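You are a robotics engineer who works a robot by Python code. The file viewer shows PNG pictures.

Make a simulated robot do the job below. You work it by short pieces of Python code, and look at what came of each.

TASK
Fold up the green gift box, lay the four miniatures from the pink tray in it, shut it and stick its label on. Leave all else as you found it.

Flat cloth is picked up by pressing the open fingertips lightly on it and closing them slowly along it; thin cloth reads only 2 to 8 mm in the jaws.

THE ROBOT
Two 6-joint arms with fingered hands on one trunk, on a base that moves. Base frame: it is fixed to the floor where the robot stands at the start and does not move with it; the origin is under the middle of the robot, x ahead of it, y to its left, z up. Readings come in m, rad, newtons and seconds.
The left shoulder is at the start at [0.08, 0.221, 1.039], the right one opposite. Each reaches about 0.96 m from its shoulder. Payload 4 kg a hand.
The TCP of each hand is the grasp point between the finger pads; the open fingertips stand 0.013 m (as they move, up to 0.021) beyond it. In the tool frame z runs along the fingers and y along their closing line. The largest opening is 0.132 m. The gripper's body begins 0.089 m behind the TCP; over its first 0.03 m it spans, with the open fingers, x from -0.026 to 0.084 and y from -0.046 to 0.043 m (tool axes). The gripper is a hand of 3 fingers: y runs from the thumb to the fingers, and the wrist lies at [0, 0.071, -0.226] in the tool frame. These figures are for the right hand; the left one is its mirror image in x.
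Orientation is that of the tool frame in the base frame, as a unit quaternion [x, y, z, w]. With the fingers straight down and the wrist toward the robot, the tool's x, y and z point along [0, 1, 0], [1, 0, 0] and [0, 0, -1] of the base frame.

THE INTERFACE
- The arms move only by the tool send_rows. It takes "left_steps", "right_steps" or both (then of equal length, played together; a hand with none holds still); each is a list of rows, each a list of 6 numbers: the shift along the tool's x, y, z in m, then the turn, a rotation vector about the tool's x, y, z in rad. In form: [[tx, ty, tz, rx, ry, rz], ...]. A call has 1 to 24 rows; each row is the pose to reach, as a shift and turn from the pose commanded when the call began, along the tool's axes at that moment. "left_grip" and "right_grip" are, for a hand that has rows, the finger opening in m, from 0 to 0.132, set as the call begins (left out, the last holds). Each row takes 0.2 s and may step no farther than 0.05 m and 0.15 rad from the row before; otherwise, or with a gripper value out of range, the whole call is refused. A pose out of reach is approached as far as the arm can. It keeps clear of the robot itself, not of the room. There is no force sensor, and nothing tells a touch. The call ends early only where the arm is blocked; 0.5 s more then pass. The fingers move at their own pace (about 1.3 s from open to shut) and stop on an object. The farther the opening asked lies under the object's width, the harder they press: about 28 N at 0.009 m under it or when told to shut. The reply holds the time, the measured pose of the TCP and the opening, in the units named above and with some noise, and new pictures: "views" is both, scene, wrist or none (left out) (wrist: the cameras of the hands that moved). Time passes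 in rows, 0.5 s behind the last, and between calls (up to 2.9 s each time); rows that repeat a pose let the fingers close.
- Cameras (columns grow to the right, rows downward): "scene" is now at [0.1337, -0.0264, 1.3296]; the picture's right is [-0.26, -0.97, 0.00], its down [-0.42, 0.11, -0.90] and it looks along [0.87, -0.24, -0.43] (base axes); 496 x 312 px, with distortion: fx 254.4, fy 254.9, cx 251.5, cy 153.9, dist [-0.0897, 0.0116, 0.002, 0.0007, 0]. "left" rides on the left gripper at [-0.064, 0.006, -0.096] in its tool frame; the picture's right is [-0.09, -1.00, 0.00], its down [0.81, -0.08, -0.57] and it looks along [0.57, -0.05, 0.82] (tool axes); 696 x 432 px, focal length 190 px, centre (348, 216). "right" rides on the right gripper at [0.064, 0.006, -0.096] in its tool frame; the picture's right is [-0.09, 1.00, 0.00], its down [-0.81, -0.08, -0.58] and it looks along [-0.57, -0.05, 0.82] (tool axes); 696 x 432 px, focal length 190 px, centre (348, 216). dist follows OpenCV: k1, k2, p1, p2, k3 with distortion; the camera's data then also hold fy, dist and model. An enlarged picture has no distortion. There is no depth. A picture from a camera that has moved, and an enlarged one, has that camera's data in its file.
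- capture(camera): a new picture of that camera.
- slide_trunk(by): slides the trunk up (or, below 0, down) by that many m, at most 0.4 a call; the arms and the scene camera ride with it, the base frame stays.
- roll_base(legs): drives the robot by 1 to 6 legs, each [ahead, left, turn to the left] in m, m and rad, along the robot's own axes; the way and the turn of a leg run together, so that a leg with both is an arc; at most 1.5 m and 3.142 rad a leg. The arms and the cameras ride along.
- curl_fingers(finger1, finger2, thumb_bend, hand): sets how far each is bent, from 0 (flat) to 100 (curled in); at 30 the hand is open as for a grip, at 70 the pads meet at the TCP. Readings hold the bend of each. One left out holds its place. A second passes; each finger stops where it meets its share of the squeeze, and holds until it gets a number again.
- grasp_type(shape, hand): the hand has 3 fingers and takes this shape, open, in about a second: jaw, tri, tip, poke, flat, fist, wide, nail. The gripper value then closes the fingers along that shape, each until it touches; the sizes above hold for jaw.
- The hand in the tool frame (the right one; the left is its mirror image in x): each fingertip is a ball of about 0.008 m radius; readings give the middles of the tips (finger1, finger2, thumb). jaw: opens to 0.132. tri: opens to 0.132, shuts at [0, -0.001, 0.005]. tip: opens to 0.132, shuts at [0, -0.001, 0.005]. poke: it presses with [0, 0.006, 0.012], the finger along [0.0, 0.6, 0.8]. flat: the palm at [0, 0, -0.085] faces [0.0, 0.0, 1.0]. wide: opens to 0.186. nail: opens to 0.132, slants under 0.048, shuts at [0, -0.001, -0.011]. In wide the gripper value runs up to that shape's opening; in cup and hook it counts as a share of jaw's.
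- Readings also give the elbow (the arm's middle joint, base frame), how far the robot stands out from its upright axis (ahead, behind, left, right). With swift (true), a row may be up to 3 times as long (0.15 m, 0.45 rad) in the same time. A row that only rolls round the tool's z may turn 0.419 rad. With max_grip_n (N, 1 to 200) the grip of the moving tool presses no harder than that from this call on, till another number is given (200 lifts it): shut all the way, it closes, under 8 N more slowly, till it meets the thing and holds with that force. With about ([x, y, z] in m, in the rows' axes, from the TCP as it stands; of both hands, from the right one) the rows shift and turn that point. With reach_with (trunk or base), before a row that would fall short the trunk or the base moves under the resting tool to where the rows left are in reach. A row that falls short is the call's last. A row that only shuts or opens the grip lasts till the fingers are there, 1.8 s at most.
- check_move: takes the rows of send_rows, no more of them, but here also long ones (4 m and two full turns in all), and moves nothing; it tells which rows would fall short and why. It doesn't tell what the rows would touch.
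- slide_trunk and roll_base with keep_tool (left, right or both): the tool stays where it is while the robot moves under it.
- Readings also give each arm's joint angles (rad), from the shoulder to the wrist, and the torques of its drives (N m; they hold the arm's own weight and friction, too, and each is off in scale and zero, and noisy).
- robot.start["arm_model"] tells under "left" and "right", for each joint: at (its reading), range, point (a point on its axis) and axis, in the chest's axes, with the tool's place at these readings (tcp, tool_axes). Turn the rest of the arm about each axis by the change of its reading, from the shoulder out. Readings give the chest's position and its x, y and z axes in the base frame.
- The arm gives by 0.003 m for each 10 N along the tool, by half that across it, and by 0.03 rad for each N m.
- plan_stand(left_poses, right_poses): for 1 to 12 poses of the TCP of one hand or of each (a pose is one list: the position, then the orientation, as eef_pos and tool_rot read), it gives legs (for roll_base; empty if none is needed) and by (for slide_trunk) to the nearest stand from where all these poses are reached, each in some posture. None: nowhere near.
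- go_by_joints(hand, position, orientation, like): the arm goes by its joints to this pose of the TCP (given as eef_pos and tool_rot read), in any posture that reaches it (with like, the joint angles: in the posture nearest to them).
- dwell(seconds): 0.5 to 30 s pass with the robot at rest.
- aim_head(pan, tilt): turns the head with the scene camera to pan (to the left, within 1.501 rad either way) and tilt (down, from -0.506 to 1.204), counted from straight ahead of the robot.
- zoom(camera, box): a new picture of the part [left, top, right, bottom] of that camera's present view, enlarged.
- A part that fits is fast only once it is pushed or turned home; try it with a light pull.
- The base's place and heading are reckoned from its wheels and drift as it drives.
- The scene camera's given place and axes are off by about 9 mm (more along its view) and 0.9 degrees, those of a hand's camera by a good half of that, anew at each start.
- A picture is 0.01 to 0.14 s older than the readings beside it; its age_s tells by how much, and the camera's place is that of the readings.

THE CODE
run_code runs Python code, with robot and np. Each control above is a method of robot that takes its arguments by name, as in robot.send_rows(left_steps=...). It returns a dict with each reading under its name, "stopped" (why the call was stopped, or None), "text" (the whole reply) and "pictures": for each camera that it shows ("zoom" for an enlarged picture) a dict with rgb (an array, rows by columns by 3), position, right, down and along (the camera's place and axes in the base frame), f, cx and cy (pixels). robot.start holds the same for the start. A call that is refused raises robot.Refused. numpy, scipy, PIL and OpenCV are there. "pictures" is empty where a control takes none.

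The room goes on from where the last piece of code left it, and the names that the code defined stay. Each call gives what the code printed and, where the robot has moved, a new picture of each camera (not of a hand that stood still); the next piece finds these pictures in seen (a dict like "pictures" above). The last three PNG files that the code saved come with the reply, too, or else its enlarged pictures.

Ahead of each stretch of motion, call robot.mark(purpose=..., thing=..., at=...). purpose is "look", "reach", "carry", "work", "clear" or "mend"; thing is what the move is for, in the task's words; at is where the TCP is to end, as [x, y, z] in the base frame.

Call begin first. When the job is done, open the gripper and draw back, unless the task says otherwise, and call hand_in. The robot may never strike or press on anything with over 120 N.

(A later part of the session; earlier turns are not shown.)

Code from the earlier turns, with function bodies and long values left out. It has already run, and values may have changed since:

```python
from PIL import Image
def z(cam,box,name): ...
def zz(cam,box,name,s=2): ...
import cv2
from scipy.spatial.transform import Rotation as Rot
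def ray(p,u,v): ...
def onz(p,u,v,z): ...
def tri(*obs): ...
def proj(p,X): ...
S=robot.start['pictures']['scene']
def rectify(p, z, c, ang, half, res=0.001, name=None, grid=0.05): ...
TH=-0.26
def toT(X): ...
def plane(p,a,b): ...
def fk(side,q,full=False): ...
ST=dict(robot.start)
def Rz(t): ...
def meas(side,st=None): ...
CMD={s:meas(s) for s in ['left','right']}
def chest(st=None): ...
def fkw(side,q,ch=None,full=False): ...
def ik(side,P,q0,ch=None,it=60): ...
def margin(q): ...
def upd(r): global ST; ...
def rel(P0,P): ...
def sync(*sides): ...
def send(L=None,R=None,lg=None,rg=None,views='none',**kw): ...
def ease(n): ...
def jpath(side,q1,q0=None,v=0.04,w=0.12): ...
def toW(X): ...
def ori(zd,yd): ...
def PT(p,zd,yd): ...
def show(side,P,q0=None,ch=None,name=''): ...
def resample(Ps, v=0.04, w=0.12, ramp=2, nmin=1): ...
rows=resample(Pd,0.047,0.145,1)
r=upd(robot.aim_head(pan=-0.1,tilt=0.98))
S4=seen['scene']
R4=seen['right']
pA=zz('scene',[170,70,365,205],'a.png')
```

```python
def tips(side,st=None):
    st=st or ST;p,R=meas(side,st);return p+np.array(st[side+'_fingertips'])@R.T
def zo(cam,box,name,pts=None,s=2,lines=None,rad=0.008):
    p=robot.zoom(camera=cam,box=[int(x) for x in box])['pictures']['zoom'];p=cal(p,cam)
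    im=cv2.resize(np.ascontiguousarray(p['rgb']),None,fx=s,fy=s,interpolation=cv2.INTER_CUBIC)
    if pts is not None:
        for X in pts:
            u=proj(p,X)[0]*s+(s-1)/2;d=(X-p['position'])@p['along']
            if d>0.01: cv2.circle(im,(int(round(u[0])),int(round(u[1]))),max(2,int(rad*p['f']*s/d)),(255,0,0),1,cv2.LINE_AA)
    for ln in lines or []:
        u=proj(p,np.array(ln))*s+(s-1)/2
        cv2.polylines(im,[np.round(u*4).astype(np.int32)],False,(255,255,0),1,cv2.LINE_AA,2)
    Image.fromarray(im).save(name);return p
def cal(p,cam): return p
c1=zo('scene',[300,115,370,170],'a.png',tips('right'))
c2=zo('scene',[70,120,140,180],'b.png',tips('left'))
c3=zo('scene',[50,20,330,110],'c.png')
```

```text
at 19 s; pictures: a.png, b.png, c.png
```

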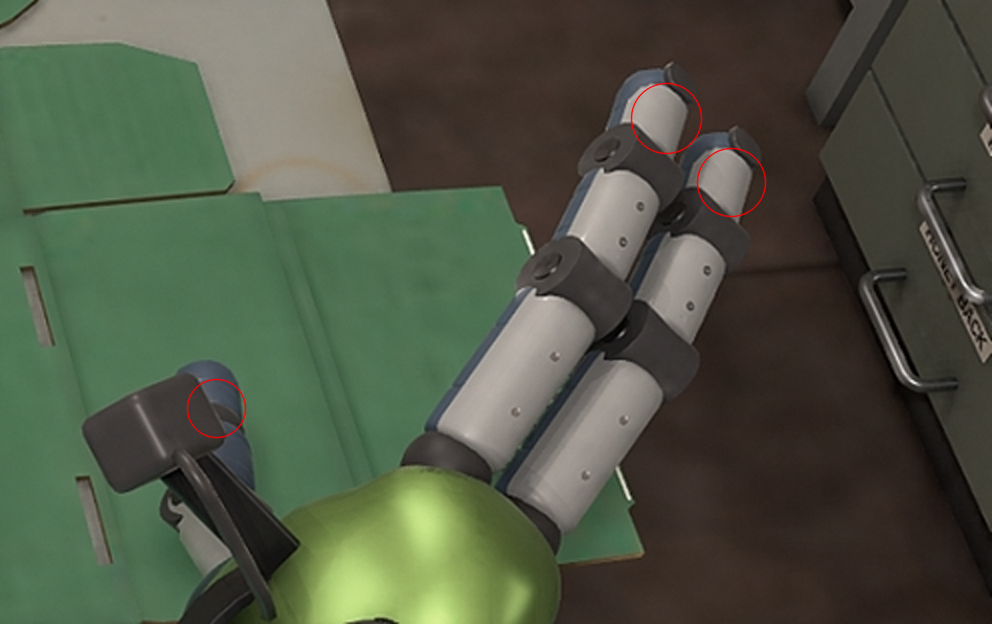

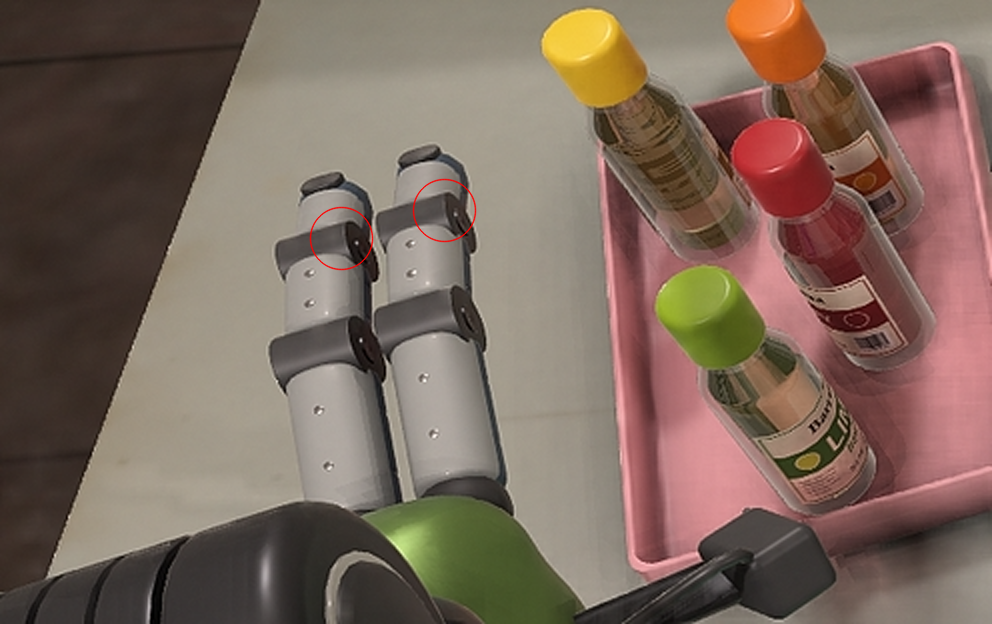

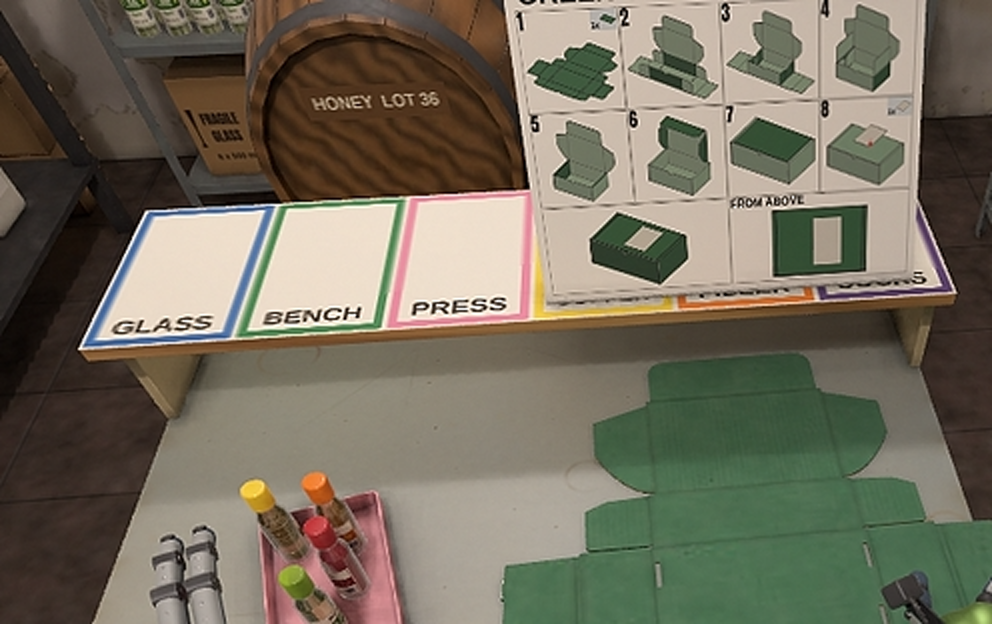

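```python
from scipy.optimize import least_squares
CALS={'scene':np.zeros(6),'left':np.zeros(6),'right':np.zeros(6)}
# a correction is given in the frame of the camera's mount; zoomed pictures keep the camera's axes
def applycal(p,x):
    q=dict(p.get('raw',p));q['raw']=p.get('raw',p)
    B=np.c_[q['right'],q['down'],q['along']];B2=B@Rot.from_rotvec(x[3:]).as_matrix()
    q['position']=np.array(q['position'])+B@x[:3];q['right'],q['down'],q['along']=B2.T
    return q
def cal(p,cam): return applycal(p,CALS[cam])
print(c1['along'],c2['along'],S4['along'])
def rpt(p,u,v,c=(0.88,-0.04),half=0.32,res=0.0005):
    X=toW([c[0]+half-v*res,c[1]+half-u*res,0.853]);return proj(p,X)[0]
OBS=[]  # (cam,pic,uv,key or point,sigma_px)
tr,tl=tips('right'),tips('left')
for p,uv,X in [(c1,(655,101),tr[0]),(c1,(722,163),tr[1]),(c1,(209,389),tr[2]),(c2,(430,183),tl[1]),(c2,(331,207),tl[0])]:
    OBS.append(('scene',p,np.array(uv)/2-0.25,X,2.5))
print(proj(c2,tl)*2)
F={'rs_far':((887,729),(901,729)),'rs_far2':((890,794),(903,794)),'rs_n1':((890,897),(904,895)),'rs_n2':((892,962),(904,960)),'rwing':((1009,282),(1023,290)),'rear':((1041,566),(1056,569)),'rin':((1222,694),(1234,696)),'rin2':((1226,989),(1238,987))}
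for k,(a,b) in F.items():
    OBS.append(('scene',pA,rpt(pA,*a),k,0.7));OBS.append(('right',R4,rpt(R4,*b),k,0.7))
def ba(verbose=True):
    keys=sorted({o[3] for o in OBS if isinstance(o[3],str)})
    x0=[0]*18+[0.853]
    for k in keys:
        o=[o for o in OBS if isinstance(o[3],str) and o[3]==k][0];x0+=list(onz(o[1],*o[2],0.853)[:2])
    idx={'scene':0,'left':6,'right':12}
    def f(x):
        r=list(x[:6]/np.array([.005,.005,.008,.009,.009,.009]))+list(x[6:12]/np.array([.003,.003,.004,.005,.005,.005]))+list(x[12:18]/np.array([.003,.003,.004,.005,.005,.005]))+[(x[18]-ZP[0])/ZP[1]]
        for cam,p,uv,X,s in OBS:
            if isinstance(X,str): i=19+2*keys.index(X);X=np.r_[x[i:i+2],x[18]]
            r+=list((proj(applycal(p,x[idx[cam]:idx[cam]+6]),X)[0]-uv)/s)
        return np.array(r)
    s=least_squares(f,x0,x_scale=0.01,loss='soft_l1',f_scale=2)
    for c in idx: CALS[c]=s.x[idx[c]:idx[c]+6]
    if verbose: print(CALS,'zb',s.x[18],'res',s.fun[19:].round(1))
    return {k:toT(np.r_[s.x[19+2*i:21+2*i],s.x[18]]) for i,k in enumerate(keys)}
ZP=(0.853,0.01)
c4=zo('right',[180,150,620,330],'a.png',tips('right'))
c5=zo('left',[130,130,570,330],'b.png',tips('left'))
print(ba())
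X,e=tri((S,85,127),(c3,80/2,349/2));print('shelf corner',toT(X),e)
```

```text
[ 0.5217 -0.1986 -0.8297] [ 0.5217 -0.1986 -0.8297] [ 0.5217 -0.1986 -0.8297]
[[443.2485 209.8126]
 [340.6666 237.7151]
 [653.84   670.1558]]
{'scene': array([-0.0002,  0.0034, -0.0017, -0.0018,  0.0025, -0.0012]), 'left': array([ 0., -0., -0., -0., -0.,  0.]), 'right': array([-0.0025,  0.0036, -0.0044,  0.0009, -0.0034, -0.0013])} zb 0.8473216384793847 res [  0.2  -0.1  -0.2   0.3  -0.2   0.3 -18.5   7.   21.8  -3.3   0.   -0.2  -0.1   0.2  -0.2  -0.    0.1   0.1   0.2  -0.4  -0.2   0.2  -0.4  -0.1
   0.2   0.2   0.1   0.2   0.2  -0.4   0.4   0.1  -0.3  -0.3   0.1   0.1  -0.   -0.2   0.1  -0.2  -0.2   0.1]
{'rear': array([ 0.9153, -0.2443,  0.8473]), 'rin': array([ 0.8511, -0.3351,  0.8473]), 'rin2': array([ 0.7032, -0.3374,  0.8473]), 'rs_far': array([ 0.8337, -0.1664,  0.8473]), 'rs_far2': array([ 0.8009, -0.1676,  0.8473]), 'rs_n1': array([ 0.7495, -0.1681,  0.8473]), 'rs_n2': array([ 0.7166, -0.1685,  0.8473]), 'rwing': array([ 1.0575, -0.2277,  0.8473])}
shelf corner [1.0612 0.665  1.0077] [0.0030757629194831855, 0.003075762919482923]
at 19 s; pictures: a.png, b.png
```

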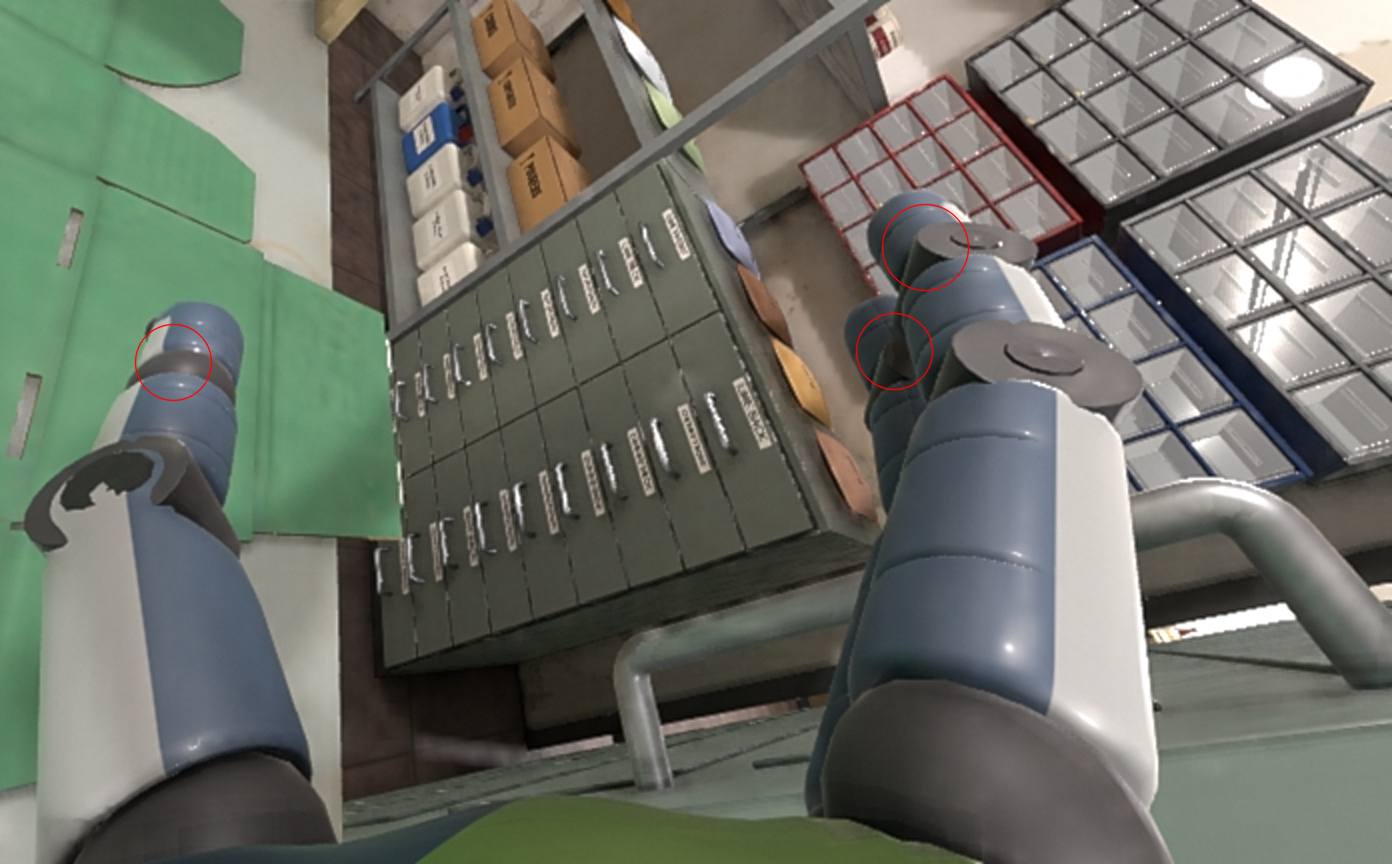

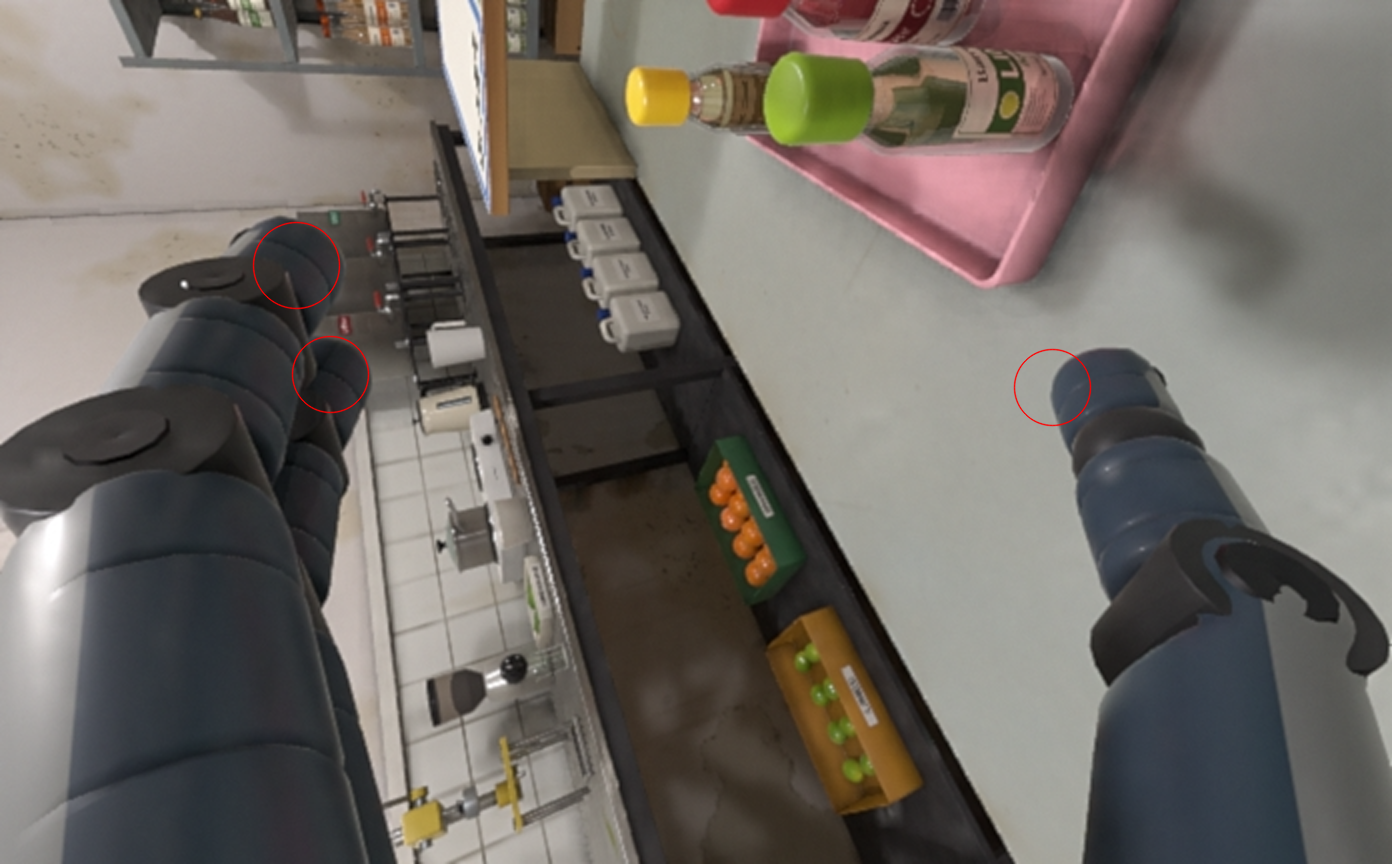

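```python
OBS[3]=('scene',c2,np.array((430,183))/2-0.25,tl[0],2.5);OBS[4]=('scene',c2,np.array((331,207))/2-0.25,tl[1],2.5)
for uv,X in zip([(911,235),(884,333),(202,341)],tr): OBS.append(('right',c4,np.array(uv)/2-0.25,X,3))
for uv,X in zip([(297,260),(330,376),(1092,387)],tl): OBS.append(('left',c5,np.array(uv)/2-0.25,X,3))
print(ba())
d1=zo('scene',[140,165,215,235],'a.png')
d2=zo('scene',[95,110,170,190],'b.png')
d3=zo('left',[310,20,540,200],'c.png')
```

```text
{'scene': array([-0.0003,  0.0034,  0.0002, -0.003 ,  0.0036, -0.0041]), 'left': array([-0.0036, -0.0003,  0.0058,  0.0001, -0.0014,  0.0004]), 'right': array([-0.0015,  0.0042, -0.0067,  0.0018, -0.0018, -0.0027])} zb 0.8508918545408061 res [ 0.4 -0.3 -0.   0.2 -0.5  0.1  0.5 -0.1 -0.4  0.6 -0.  -0.2 -0.1  0.2 -0.3 -0.   0.1  0.1  0.  -0.3 -0.1  0.2 -0.6 -0.1  0.3  0.2  0.2  0.2  0.
 -0.4  0.4  0.1 -0.3 -0.3  0.1  0.1 -0.  -0.2  0.1 -0.  -0.1  0.   0.2 -0.2 -0.1  0.1 -0.4  0.3 -0.2  0.   0.3 -0.2 -0.5  0.1]
{'rear': array([ 0.9113, -0.2429,  0.8509]), 'rin': array([ 0.848 , -0.3333,  0.8509]), 'rin2': array([ 0.701 , -0.3359,  0.8509]), 'rs_far': array([ 0.8302, -0.1656,  0.8509]), 'rs_far2': array([ 0.7976, -0.1669,  0.8509]), 'rs_n1': array([ 0.7466, -0.1674,  0.8509]), 'rs_n2': array([ 0.7139, -0.1678,  0.8509]), 'rwing': array([ 1.0523, -0.2262,  0.8509])}
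at 19 s; pictures: a.png, b.png, c.png
```

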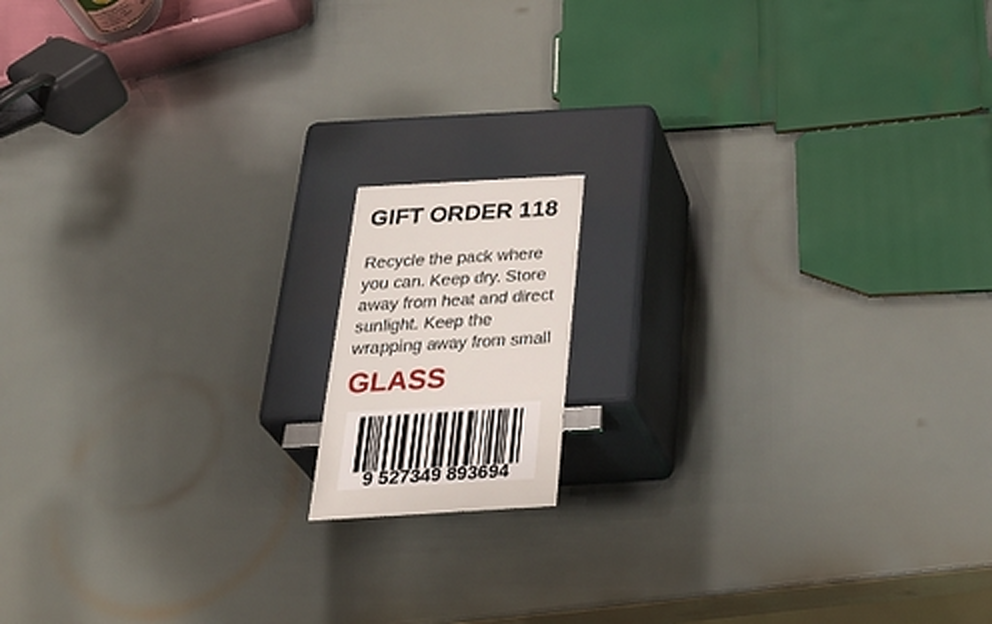

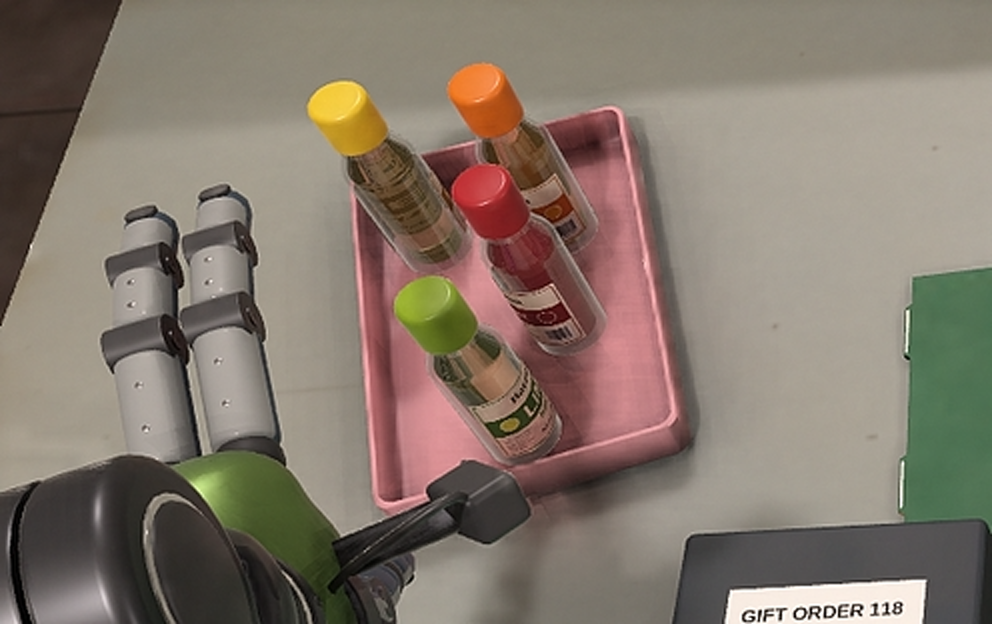

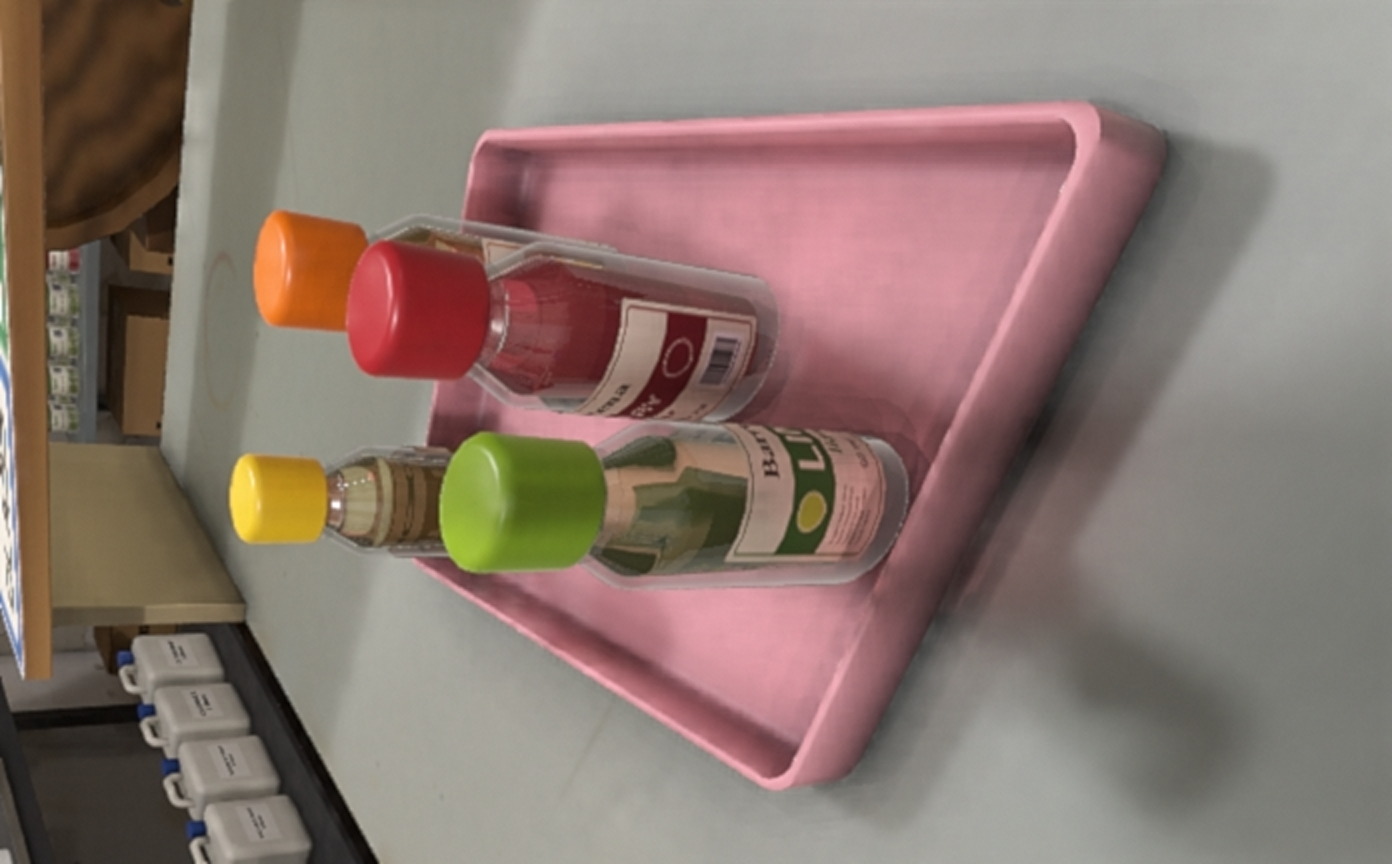

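```python
def P2(p,u,v): return (p,u/2-0.25,v/2-0.25)
def Z(p,u,v,z): return toT(onz(*P2(p,u,v),z))
def T2(*o):
    X,e=tri(*[P2(*k) for k in o]);return toT(X),np.round(e,4)
print('green',T2((d2,424,299),(d3,472,503)));print('red',T2((d2,482,186),(d3,372,308)));print('orange',T2((d2,475,85),(d3,272,268)));print('yellow',T2((d2,335,103),(d3,245,499)))
print('tray',T2((d2,680,420),(d3,1088,108)),T2((d2,617,110),(d3,482,135)))
pc=cal(robot.start['pictures']['scene'],'scene')
print('label near-left',toT(tri((pc,120,244.5),P2(d1,308,520))[0]),'printer far right',toT(tri((pc,181.5,207),P2(d1,652,107))[0]))
for uv in [(308,520),(556,505),(585,175),(358,186),(655,106),(308,124),(260,420),(638,405)]: print(uv,Z(d1,*uv,0.92))
print('foot',Z(d1,674,475,0.85),Z(d1,690,200,0.85),'edge',Z(d1,900,572,0.85))
pAc=cal(pA,'scene')
for n,uv in dict(FL=(338,497),BL=(321,323),BR=(612,296),fwL=(346,591),notchL=(500,575),notchR=(530,572),innerL1=(119,349),tuckL=(313,125),earBL=(230,330),earBL2=(229,276),wingL=(240,153)).items(): print(n,Z(pAc,*uv,0.852))
```

```text
green (array([0.7649, 0.4059, 0.9596]), array([0.0001, 0.0001]))
red (array([0.8212, 0.3916, 0.9612]), array([0.0003, 0.0003]))
orange (array([0.8774, 0.4028, 0.9631]), array([0., 0.]))
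yellow (array([0.8719, 0.4611, 0.964 ]), array([0.0001, 0.0001]))
tray (array([0.757 , 0.3312, 0.8669]), array([0.0004, 0.0004])) (array([0.9356, 0.3783, 0.8765]), array([0., 0.]))
label near-left [0.5245 0.2854 0.9241] printer far right [0.6615 0.1842 0.9207]
(308, 520) [0.5259 0.2869 0.92  ]
(556, 505) [0.523  0.2105 0.92  ]
(585, 175) [0.6377 0.2061 0.92  ]
(358, 186) [0.6411 0.2826 0.92  ]
(655, 106) [0.6622 0.183  0.92  ]
(308, 124) [0.6669 0.3021 0.92  ]
(260, 420) [0.5603 0.3057 0.92  ]
(638, 405) [0.5533 0.186  0.92  ]
foot [0.5548 0.1867 0.85  ] [0.6604 0.1826 0.85  ] edge [0.5132 0.1099 0.85  ]
FL [0.6855 0.0678 0.852 ]
BL [0.8471 0.0717 0.852 ]
BR [ 0.8515 -0.1698  0.852 ]
fwL [0.6106 0.0669 0.852 ]
notchL [ 0.6119 -0.0422  0.852 ]
notchR [ 0.6121 -0.0637  0.852 ]
innerL1 [0.8368 0.2339 0.852 ]
tuckL [1.0769 0.0667 0.852 ]
earBL [0.8472 0.1454 0.852 ]
earBL2 [0.9038 0.1457 0.852 ]
wingL [1.0472 0.1344 0.852 ]
at 19 s; pictures: none, as the robot has not moved
```

```python
def chz(dz):
    c,C=chest();return (c+[0,0,dz],C)
def tilt(t,dirv):
    # fingers lean so that they point down and towards dirv by t degrees; thumb is the low, trailing digit
    t=np.radians(t);d=np.array([dirv[0],dirv[1],0.]);d/=np.linalg.norm(d)
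    return ori(d*np.sin(t)+[0,0,-np.cos(t)],d*np.cos(t)+[0,0,np.sin(t)])
for dz in (0,0.07,0.14):
    print('dz',dz)
    for t in (30,45):
        show('left',(toW([0.62,0.01,0.87]),tilt(t,(1,0))),ch=chz(dz),name='front%d'%t)
    show('left',(toW([0.73,0.01,0.92]),tilt(45,(1,0))),ch=chz(dz),name='front end')
    show('right',PT([0.775,-0.11,0.865],[0,0,-1],[0,-1,0]),ch=chz(dz),name='hold')
    show('left',(toW([0.82,0.09,0.87]),tilt(35,(0,-1))),ch=chz(dz),name='ear')
    show('left',(toW([0.9,0.05,0.9]),tilt(35,(-0.5,-1))),ch=chz(dz),name='behind')
    show('left',(toW([0.87,0.43,0.93]),tilt(0,(0,-1))),ch=chz(dz),name='bottle')
```

```text
dz 0
front30 left q [-0.7   0.14  0.    1.86  0.14 -2.01  0.77] err 0.0469 marg 0.00 elbow [0.32  0.222 0.994] wrist [0.568 0.01  1.102]
front45 left q [-0.8   0.01  0.    1.94 -0.06 -1.9   0.78] err 0.0000 marg 0.11 elbow [0.282 0.249 0.986] wrist [0.51 0.01 1.08]
front end left q [-0.63  0.26  0.    1.78 -0.05 -1.97  0.61] err 0.0000 marg 0.04 elbow [0.361 0.201 1.008] wrist [0.62 0.01 1.13]
hold right q [ 0.03  0.41  0.    1.44  0.72 -1.81  1.73] err 0.0000 marg 0.20 elbow [ 0.436 -0.168  1.032] wrist [ 0.775 -0.181  1.091]
ear left q [-0.2   0.58  0.    1.18 -0.09 -1.78 -1.38] err 0.0000 marg 0.23 elbow [0.484 0.232 1.068] wrist [0.82  0.162 1.095]
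behind left q [-0.24  1.06  0.    0.39 -0.08 -1.43 -1.78] err 0.0192 marg 0.35 elbow [0.587 0.198 1.211] wrist [0.913 0.119 1.132]
bottle left q [ 0.13  0.75  0.    1.07 -0.7  -1.68 -1.82] err 0.0000 marg 0.33 elbow [0.532 0.316 1.111] wrist [0.87  0.359 1.156]
dz 0.07
front30 left q [-0.7   0.1   0.    1.7   0.12 -1.93  0.74] err 0.0000 marg 0.08 elbow [0.309 0.232 1.061] wrist [0.568 0.01  1.101]
front45 left q [-0.8  -0.02  0.    1.77 -0.06 -1.69  0.8 ] err 0.0000 marg 0.31 elbow [0.273 0.258 1.054] wrist [0.51 0.01 1.08]
front end left q [-0.63  0.22  0.    1.63 -0.05 -1.78  0.62] err 0.0000 marg 0.23 elbow [0.347 0.211 1.072] wrist [0.62 0.01 1.13]
hold right q [ 0.03  0.4   0.    1.25  0.7  -1.66  1.6 ] err 0.0000 marg 0.35 elbow [ 0.431 -0.168  1.099] wrist [ 0.775 -0.181  1.091]
ear left q [-0.2   0.59  0.    0.97 -0.08 -1.57 -1.36] err 0.0000 marg 0.44 elbow [0.486 0.231 1.139] wrist [0.82  0.162 1.095]
behind left q [-0.24  0.93  0.    0.49 -0.08 -1.39 -1.78] err 0.0422 marg 0.45 elbow [0.565 0.204 1.236] wrist [0.887 0.125 1.145]
bottle left q [ 0.13  0.74  0.    0.88 -0.69 -1.52 -1.7 ] err 0.0000 marg 0.48 elbow [0.529 0.316 1.178] wrist [0.87  0.359 1.156]
dz 0.14
front30 left q [-0.7   0.09  0.    1.5   0.12 -1.73  0.72] err 0.0000 marg 0.28 elbow [0.308 0.233 1.13 ] wrist [0.568 0.01  1.101]
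front45 left q [-0.8  -0.01  0.    1.56 -0.06 -1.49  0.81] err 0.0000 marg 0.52 elbow [0.275 0.257 1.125] wrist [0.51 0.01 1.08]
front end left q [-0.63  0.2   0.    1.44 -0.05 -1.58  0.63] err 0.0000 marg 0.43 elbow [0.343 0.213 1.141] wrist [0.62 0.01 1.13]
hold right q [ 0.03  0.43  0.    1.    0.7  -1.49  1.45] err 0.0000 marg 0.52 elbow [ 0.442 -0.168  1.175] wrist [ 0.775 -0.181  1.091]
ear left q [-0.2   0.68  0.    0.59 -0.09 -1.29 -1.34] err 0.0000 marg 0.56 elbow [0.511 0.226 1.232] wrist [0.82  0.162 1.095]
behind left q [-0.24  0.86  0.    0.46 -0.08 -1.29 -1.78] err 0.0733 marg 0.42 elbow [0.551 0.207 1.284] wrist [0.864 0.13  1.162]
bottle left q [ 0.13  0.82  0.    0.52 -0.72 -1.31 -1.51] err 0.0000 marg 0.48 elbow [0.549 0.318 1.272] wrist [0.87  0.359 1.156]
at 19 s; pictures: none, as the robot has not moved
```

```python
def seg(a,b,r,n): return [(np.array(a)+(np.array(b)-np.array(a))*t,r) for t in np.linspace(0,1,n)]
def handsph(side,tp):
    sx=1 if side=='right' else -1;S=[]
    tp=np.array(tp)
    for i,kn in enumerate([[0.012*sx,0.035,-0.088],[-0.012*sx,0.035,-0.088],[0,-0.033,-0.088]]):
        kn=np.array(kn);d=tp[i]-kn;L=np.linalg.norm(d);bul=np.sqrt(max(0.104**2-L**2,0))/2*0.9
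        nrm=np.array([0,d[2],-d[1]])/L*(1 if i<2 else -1);mid=(kn+tp[i])/2+nrm*bul
        S+=seg(kn,mid,0.0115,4)+seg(mid,tp[i],0.009,5)[1:]
    S+=[([0,-0.012,-0.112],0.031),([0,0.014,-0.112],0.031),([0,0.008,-0.14],0.04),([0,0.03,-0.172],0.042),([0,0.05,-0.2],0.045),([0.066*sx,0.006,-0.104],0.021),([0.045*sx,0.006,-0.125],0.015)]
    return np.array([s[0] for s in S],float),np.array([s[1] for s in S])
def jawtips(side,w):
    sx=1 if side=='right' else -1;zz_=0.005+0.008*np.sin(np.pi*w/0.132)
    return [[0.012*sx,w/2+0.008,zz_],[-0.012*sx,w/2+0.008,zz_],[0,-w/2-0.009,zz_-0.001]]
def body(side,P,q,tp,ch=None):
    c,r=handsph(side,tp);c=P[0]+c@P[1].T
    _,_,pts,ax=fkw(side,q,ch,True)
    A=seg(pts[5]-ax[5]*0.025,pts[5]+ax[5]*0.025,0.045,3)+seg(pts[5],pts[4],0.038,7)+seg(pts[4],pts[3],0.05,3)+seg(pts[3]-ax[3]*0.02,pts[3]+ax[3]*0.02,0.055,2)+seg(pts[3],pts[2],0.045,6)
    c=np.r_[c,[a[0] for a in A]];r=np.r_[r,[a[1] for a in A]]
    return c@Rz(TH),r   # T frame
def dbox(c,r,lo,hi):
    d=np.maximum(np.maximum(np.array(lo)-c,c-np.array(hi)),0);return np.linalg.norm(d,axis=1)-r
ENV={'table':([0.513,-0.297,0.82],[1.33,0.66,0.85]),'printer':([0.553,0.183,0.85],[0.667,0.306,0.921]),'label':([0.523,0.208,0.917],[0.64,0.287,0.924]),'door':([0.535,-1.3,0],[0.585,-0.335,2.1]),'handle':([0.47,-0.435,0.9],[0.655,-0.40,1.18]),'shelf':([1.058,-0.34,0.985],[1.35,0.67,1.01]),'card':([1.08,-0.27,1.0],[1.25,0.15,1.33]),'tray':([0.72,0.325,0.85],[0.94,0.51,0.875]),'bottles':([0.745,0.372,0.85],[0.897,0.48,0.965])}
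def check(L=None,R=None,ltp=None,rtp=None,ch=None,skip=(),q0=None,boxf=None,quiet=False):
    n=max(len(L or []),len(R or []));out={};Q={}
    B={}
    for s,X,tp in (('left',L,ltp),('right',R,rtp)):
        q=np.array(ST[s+'_joint angles'] if not q0 or s not in q0 else q0[s]);B[s]=[];tp=ST[s+'_fingertips'] if tp is None else tp
        Xs=X or [CMD[s] if not q0 or s not in q0 else fkw(s,q,ch)]
        em,mm,st=0,9,0
        for i in range(n):
            P=Xs[min(i,len(Xs)-1)];q2,e=ik(s,P,q,ch);st=max(st,np.abs(q2-q).max());q=q2;em=max(em,e);mm=min(mm,margin(q));B[s].append(body(s,P,q,tp,ch))
        Q[s]=q
        if X:
            cl={k:min((float(dbox(c,r,*v).min()),i) for i,(c,r) in enumerate(B[s])) for k,v in ENV.items() if k not in skip}
            if not quiet: print(s,'n',len(X),'ikerr %.4f marg %.2f step %.2f'%(em,mm,st),'qend',q.round(2),{k:(round(v[0],3),v[1]) for k,v in cl.items() if v[0]<0.06})
            if boxf is not None:
                bb={}
                for i,(c,r) in enumerate(B[s]):
                    for k,d in boxdist(c,r,boxf(i) if callable(boxf) else boxf).items():
                        j=int(d.argmin())
                        if k not in bb or d[j]<bb[k][0]: bb[k]=(round(float(d[j]),3),i,j)
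                print('   box',{k:v for k,v in bb.items() if v[0]<0.02})
    m=min((float((np.linalg.norm(a[0][:,None]-b[0][None],axis=2)-a[1][:,None]-b[1][None]).min()),i) for i,(a,b) in enumerate(zip(B['left'],B['right'])))
    if not quiet: print('arm-arm %.3f row %d'%m)
    return Q
def path(P0,*Ws,v=0.04,w=0.13,ramp=2,sm=0.35,nmin=1):
    # polyline through waypoints with rounded corners
    Ws=[P0]+list(Ws);D=[]
    def lerp(A,B,t): return (A[0]+(B[0]-A[0])*t,A[1]@Rot.from_rotvec(Rot.from_matrix(A[1].T@B[1]).as_rotvec()*t).as_matrix())
    cur=Ws[0];D=[cur]
    for i in range(1,len(Ws)):
        if i<len(Ws)-1 and sm>0:
            A=lerp(Ws[i],Ws[i-1],sm);B=lerp(Ws[i],Ws[i+1],sm)
            D+=[lerp(cur,A,t) for t in np.linspace(0,1,12)[1:]]
            D+=[lerp(lerp(A,Ws[i],t),lerp(Ws[i],B,t),t) for t in np.linspace(0,1,12)[1:]];cur=B
        else:
            D+=[lerp(cur,Ws[i],t) for t in np.linspace(0,1,12)[1:]];cur=Ws[i]
    return resample(D,v,w,ramp,nmin)
def mark(p,t,P): robot.mark(purpose=p,thing=t,at=[float(x) for x in P[0]])
ch=chz(0.07);up=lambda P,d:(P[0]+[0,0,d],P[1])
Rh=PT([0.775,-0.115,0.885],[0,0,-1],[0,-1,0])
Rp=path(up(CMD['right'],0.07),up(Rh,0.1),Rh)
Lpre=(toW([0.585,0.01,0.90]),tilt(35,(1,0)))
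Lp=path(up(CMD['left'],0.07),(toW([0.60,0.12,1.03]),tilt(45,(1,0))),Lpre,nmin=len(Rp))
check(Lp,Rp,jawtips('left',0.045),jawtips('right',0.07),ch)
```

```text
left n 16 ikerr 0.0536 marg 0.00 step 0.11 qend [-0.8   0.    0.    1.88  0.07 -1.95  0.82] {'table': (0.014, 15)}
right n 16 ikerr 0.0000 marg 0.07 step 0.16 qend [ 0.04  0.4   0.    1.31  0.7  -1.71  1.63] {'table': (0.013, 15)}
arm-arm 0.058 row 15
at 19 s; pictures: none, as the robot has not moved
```

```python
Lp=path(up(CMD['left'],0.07),(toW([0.60,0.11,1.01]),tilt(62,(1,0))),Lpre,nmin=len(Rp),sm=0.45)
check(Lp,Rp,jawtips('left',0.045),jawtips('right',0.07),ch)
mark('reach','green gift box',Lpre)
upd(robot.slide_trunk(by=0.07))
r=upd(robot.grasp_type(shape='nail',hand='left'));sync();print(r['left_fingertips'],r['left_eef_pos'],r['right_eef_pos'])
Rp=path(CMD['right'],up(Rh,0.1),Rh)
Lp=path(CMD['left'],(toW([0.60,0.11,1.01]),tilt(62,(1,0))),Lpre,nmin=len(Rp),sm=0.45)
r=send(Lp,Rp,lg=0.04,rg=0.07);print(r['text'])
```

```text
left n 16 ikerr 0.0000 marg 0.06 step 0.12 qend [-0.8   0.    0.    1.88  0.07 -1.95  0.82] {'table': (0.014, 15)}
right n 16 ikerr 0.0000 marg 0.07 step 0.16 qend [ 0.04  0.4   0.    1.31  0.7  -1.71  1.63] {'table': (0.013, 15)}
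arm-arm 0.058 row 15
[[-0.0121, 0.0735, 0.0045], [0.0124, 0.0738, 0.0052], [0.0007, -0.0752, 0.0038]] [0.755, 0.2233, 1.094] [0.5975, -0.3739, 1.1123]
left T [0.5836 0.0077 0.9013] err [-1.3636 -2.2996  1.3   ] rot [-0.     -0.002  -0.0001] w 0.0396 q [-0.808 -0.002  0.     1.895  0.066 -1.951  0.834]
right T [ 0.775  -0.1164  0.8822] err [-0.0336 -1.3828 -2.8   ] rot [-0.002   0.0003 -0.0009] w 0.07 q [ 0.042  0.391  0.     1.33   0.702 -1.71   1.634]
time: 25.9
left_eef_pos: [0.566, -0.1426, 0.9013]
left_tool_rot: [0.756, 0.581, 0.184, 0.239]
left_width: 0.0396
left_shape: nail
left_bend: [62.0, 62.0, 48.0]
left_fingertips: [[-0.0118, 0.0282, -0.0109], [0.0118, 0.0283, -0.011], [0.0, -0.0291, -0.0131]]
left_joint angles: [-0.808, -0.002, 0.0, 1.895, 0.066, -1.951, 0.834]
left_joint torques: [0.35, 8.03, 0.19, 7.73, 0.07, 0.02, -0.13]
left_elbow: [0.3349, 0.1755, 1.0543]
right_eef_pos: [0.719, -0.3117, 0.8822]
right_tool_rot: [0.991, -0.13, 0.0, 0.001]
right_width: 0.07
right_shape: jaw
right_bend: [49.0, 49.0, 49.0]
right_fingertips: [[0.0114, 0.0431, 0.0041], [-0.0125, 0.0429, 0.0049], [-0.0002, -0.0434, 0.0034]]
right_joint angles: [0.042, 0.391, 0.0, 1.33, 0.702, -1.71, 1.634]
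right_joint torques: [0.25, 14.06, -0.47, 8.08, 0.35, 0.04, 0.03]
right_elbow: [0.3705, -0.2738, 1.0991]
left joints allow a turn about the tool's z of: [0.0, -2.094]
right joints allow a turn about the tool's z of: [1.222, -0.524]
trunk travel left (down, up): [-0.682, 0.158]
robot x, y, heading: [0.1814, 0.0112, -0.263]
stands out: [0.693, 0.29, 0.321, 0.3]
chest position: [0.1843, 0.0116, 1.4288]
chest axes: [[0.9656, -0.2599, -0.0022], [0.2599, 0.9656, 0.0006], [0.002, -0.0011, 1.0]]
head pan, tilt: [-0.101, 0.977]
at 26 s; pictures: scene, right, left
```

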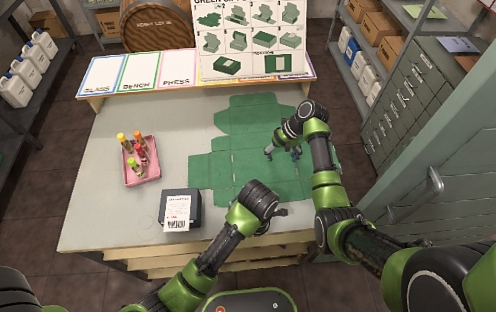

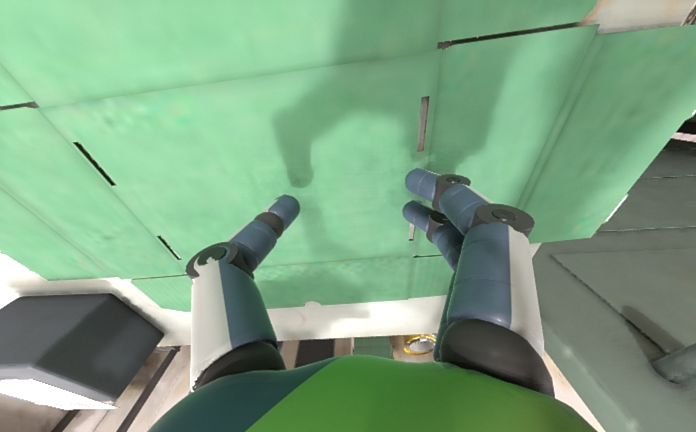

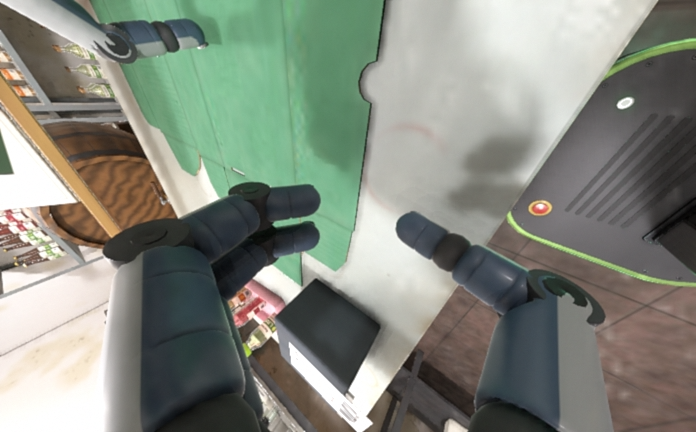

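```python
R5=seen['right'];L5=seen['left'];ST5=dict(ST)
e1=zo('left',[270,160,480,290],'a.png',tips('left'))
e2=zo('left',[330,30,430,130],'b.png')
e3=zo('left',[100,0,240,87],'c.png',tips('right'))
```

```text
at 26 s; pictures: a.png, b.png, c.png
```

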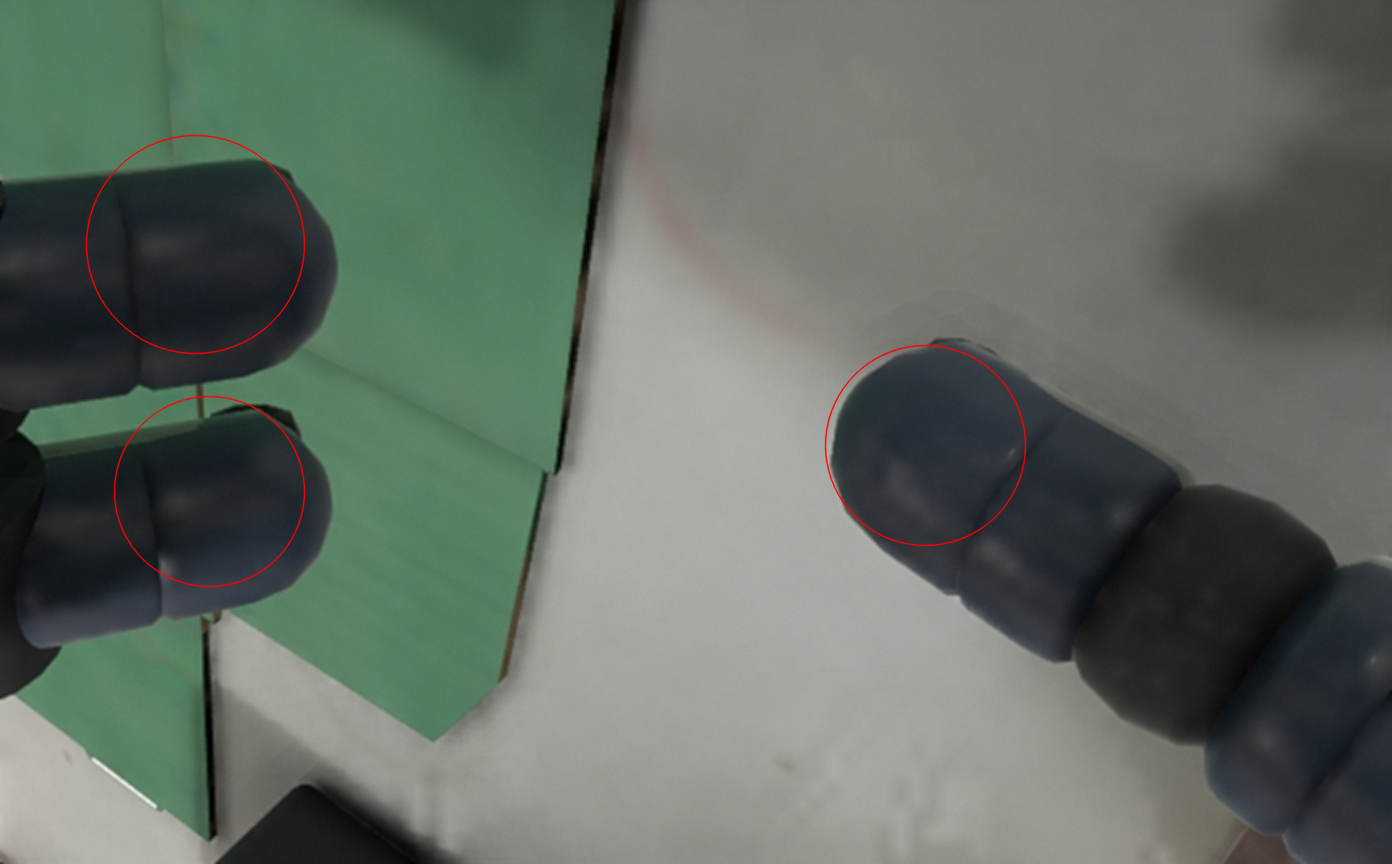

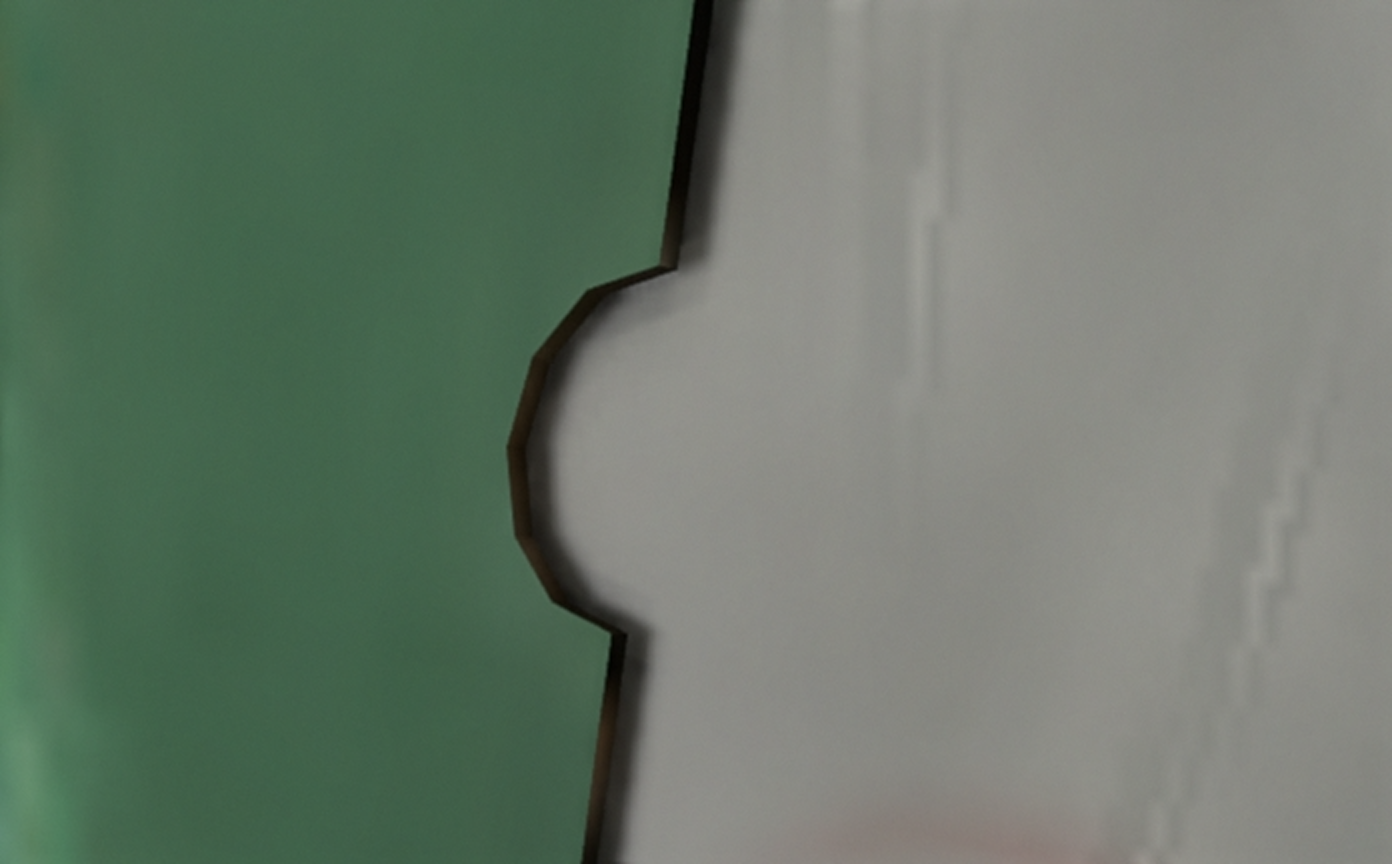

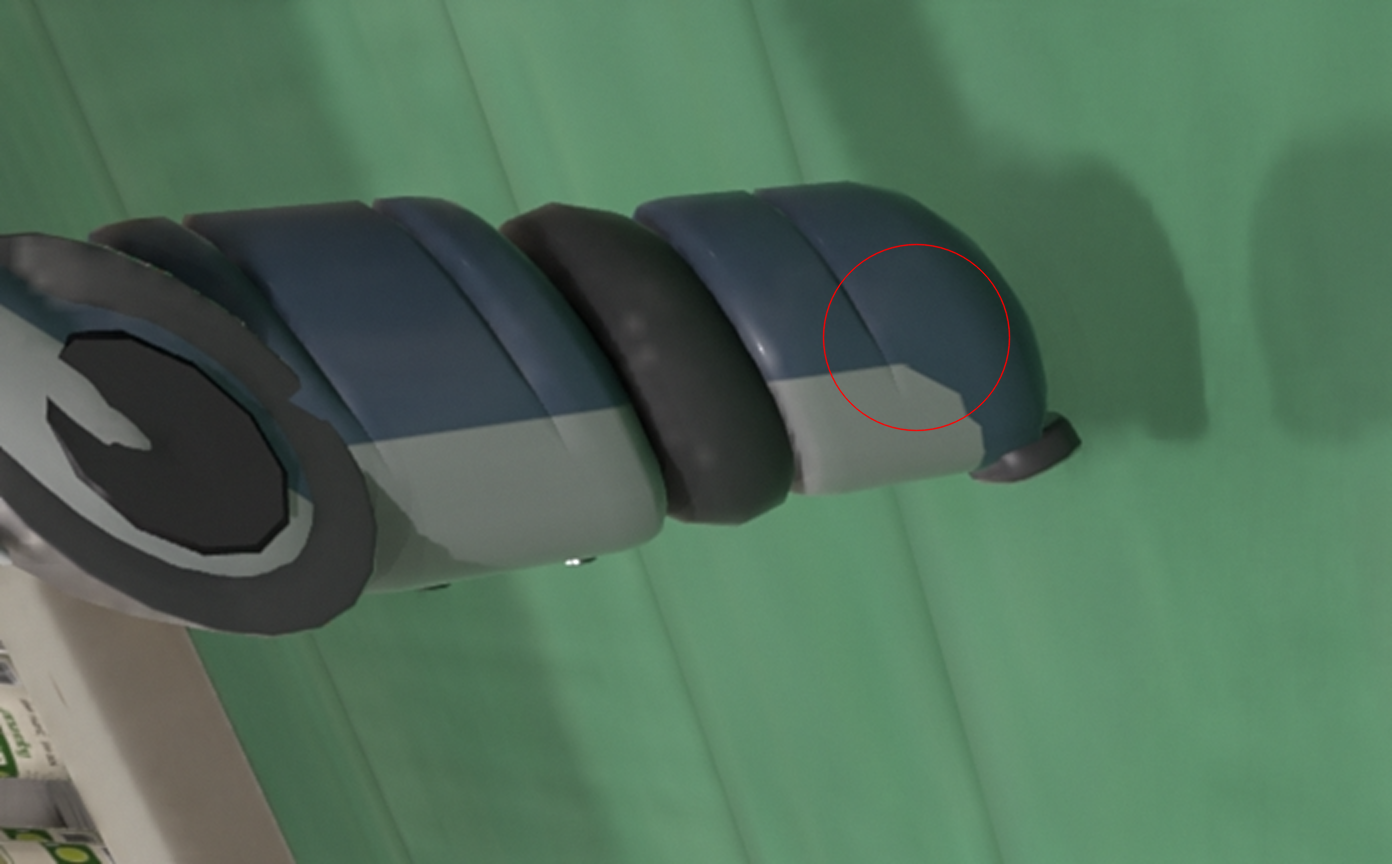

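```python
def ontool(side,p,u,v,x,st=None):
    P=meas(side,st);o,d=ray(p,u,v);o=P[1].T@(o-P[0]);d=P[1].T@d;return o+d*(x-o[0])/d[0]
tl=tips('left');tr=tips('right')
for uv,X in zip([(226,268),(235,510),(930,447)],tl): OBS.append(('left',e1,np.array(uv)/2-0.25,X,5))
f1=zo('right',[0,40,300,330],'a.png');f2=zo('right',[260,10,620,290],'b.png',tr)
L5c=cal(L5,'left')
print('thumb tip',ontool('left',*P2(e1,930,447),0),'dip',ontool('left',*P2(e1,1205,615),0),'pip',ontool('left',L5c,570,295,-0.011))
print('finger tip',ontool('left',*P2(e1,226,268),-0.012),'dip',ontool('left',L5c,250,190,-0.022),'pip',ontool('left',L5c,148,236,-0.023))
```

```text
thumb tip [-0.     -0.0295 -0.0133] dip [ 0.     -0.0442 -0.0302] pip [-0.011  -0.0656 -0.0571]
finger tip [-0.012   0.0253 -0.0142] dip [-0.022   0.0432 -0.0264] pip [-0.023   0.0559 -0.0556]
at 26 s; pictures: a.png, b.png
```

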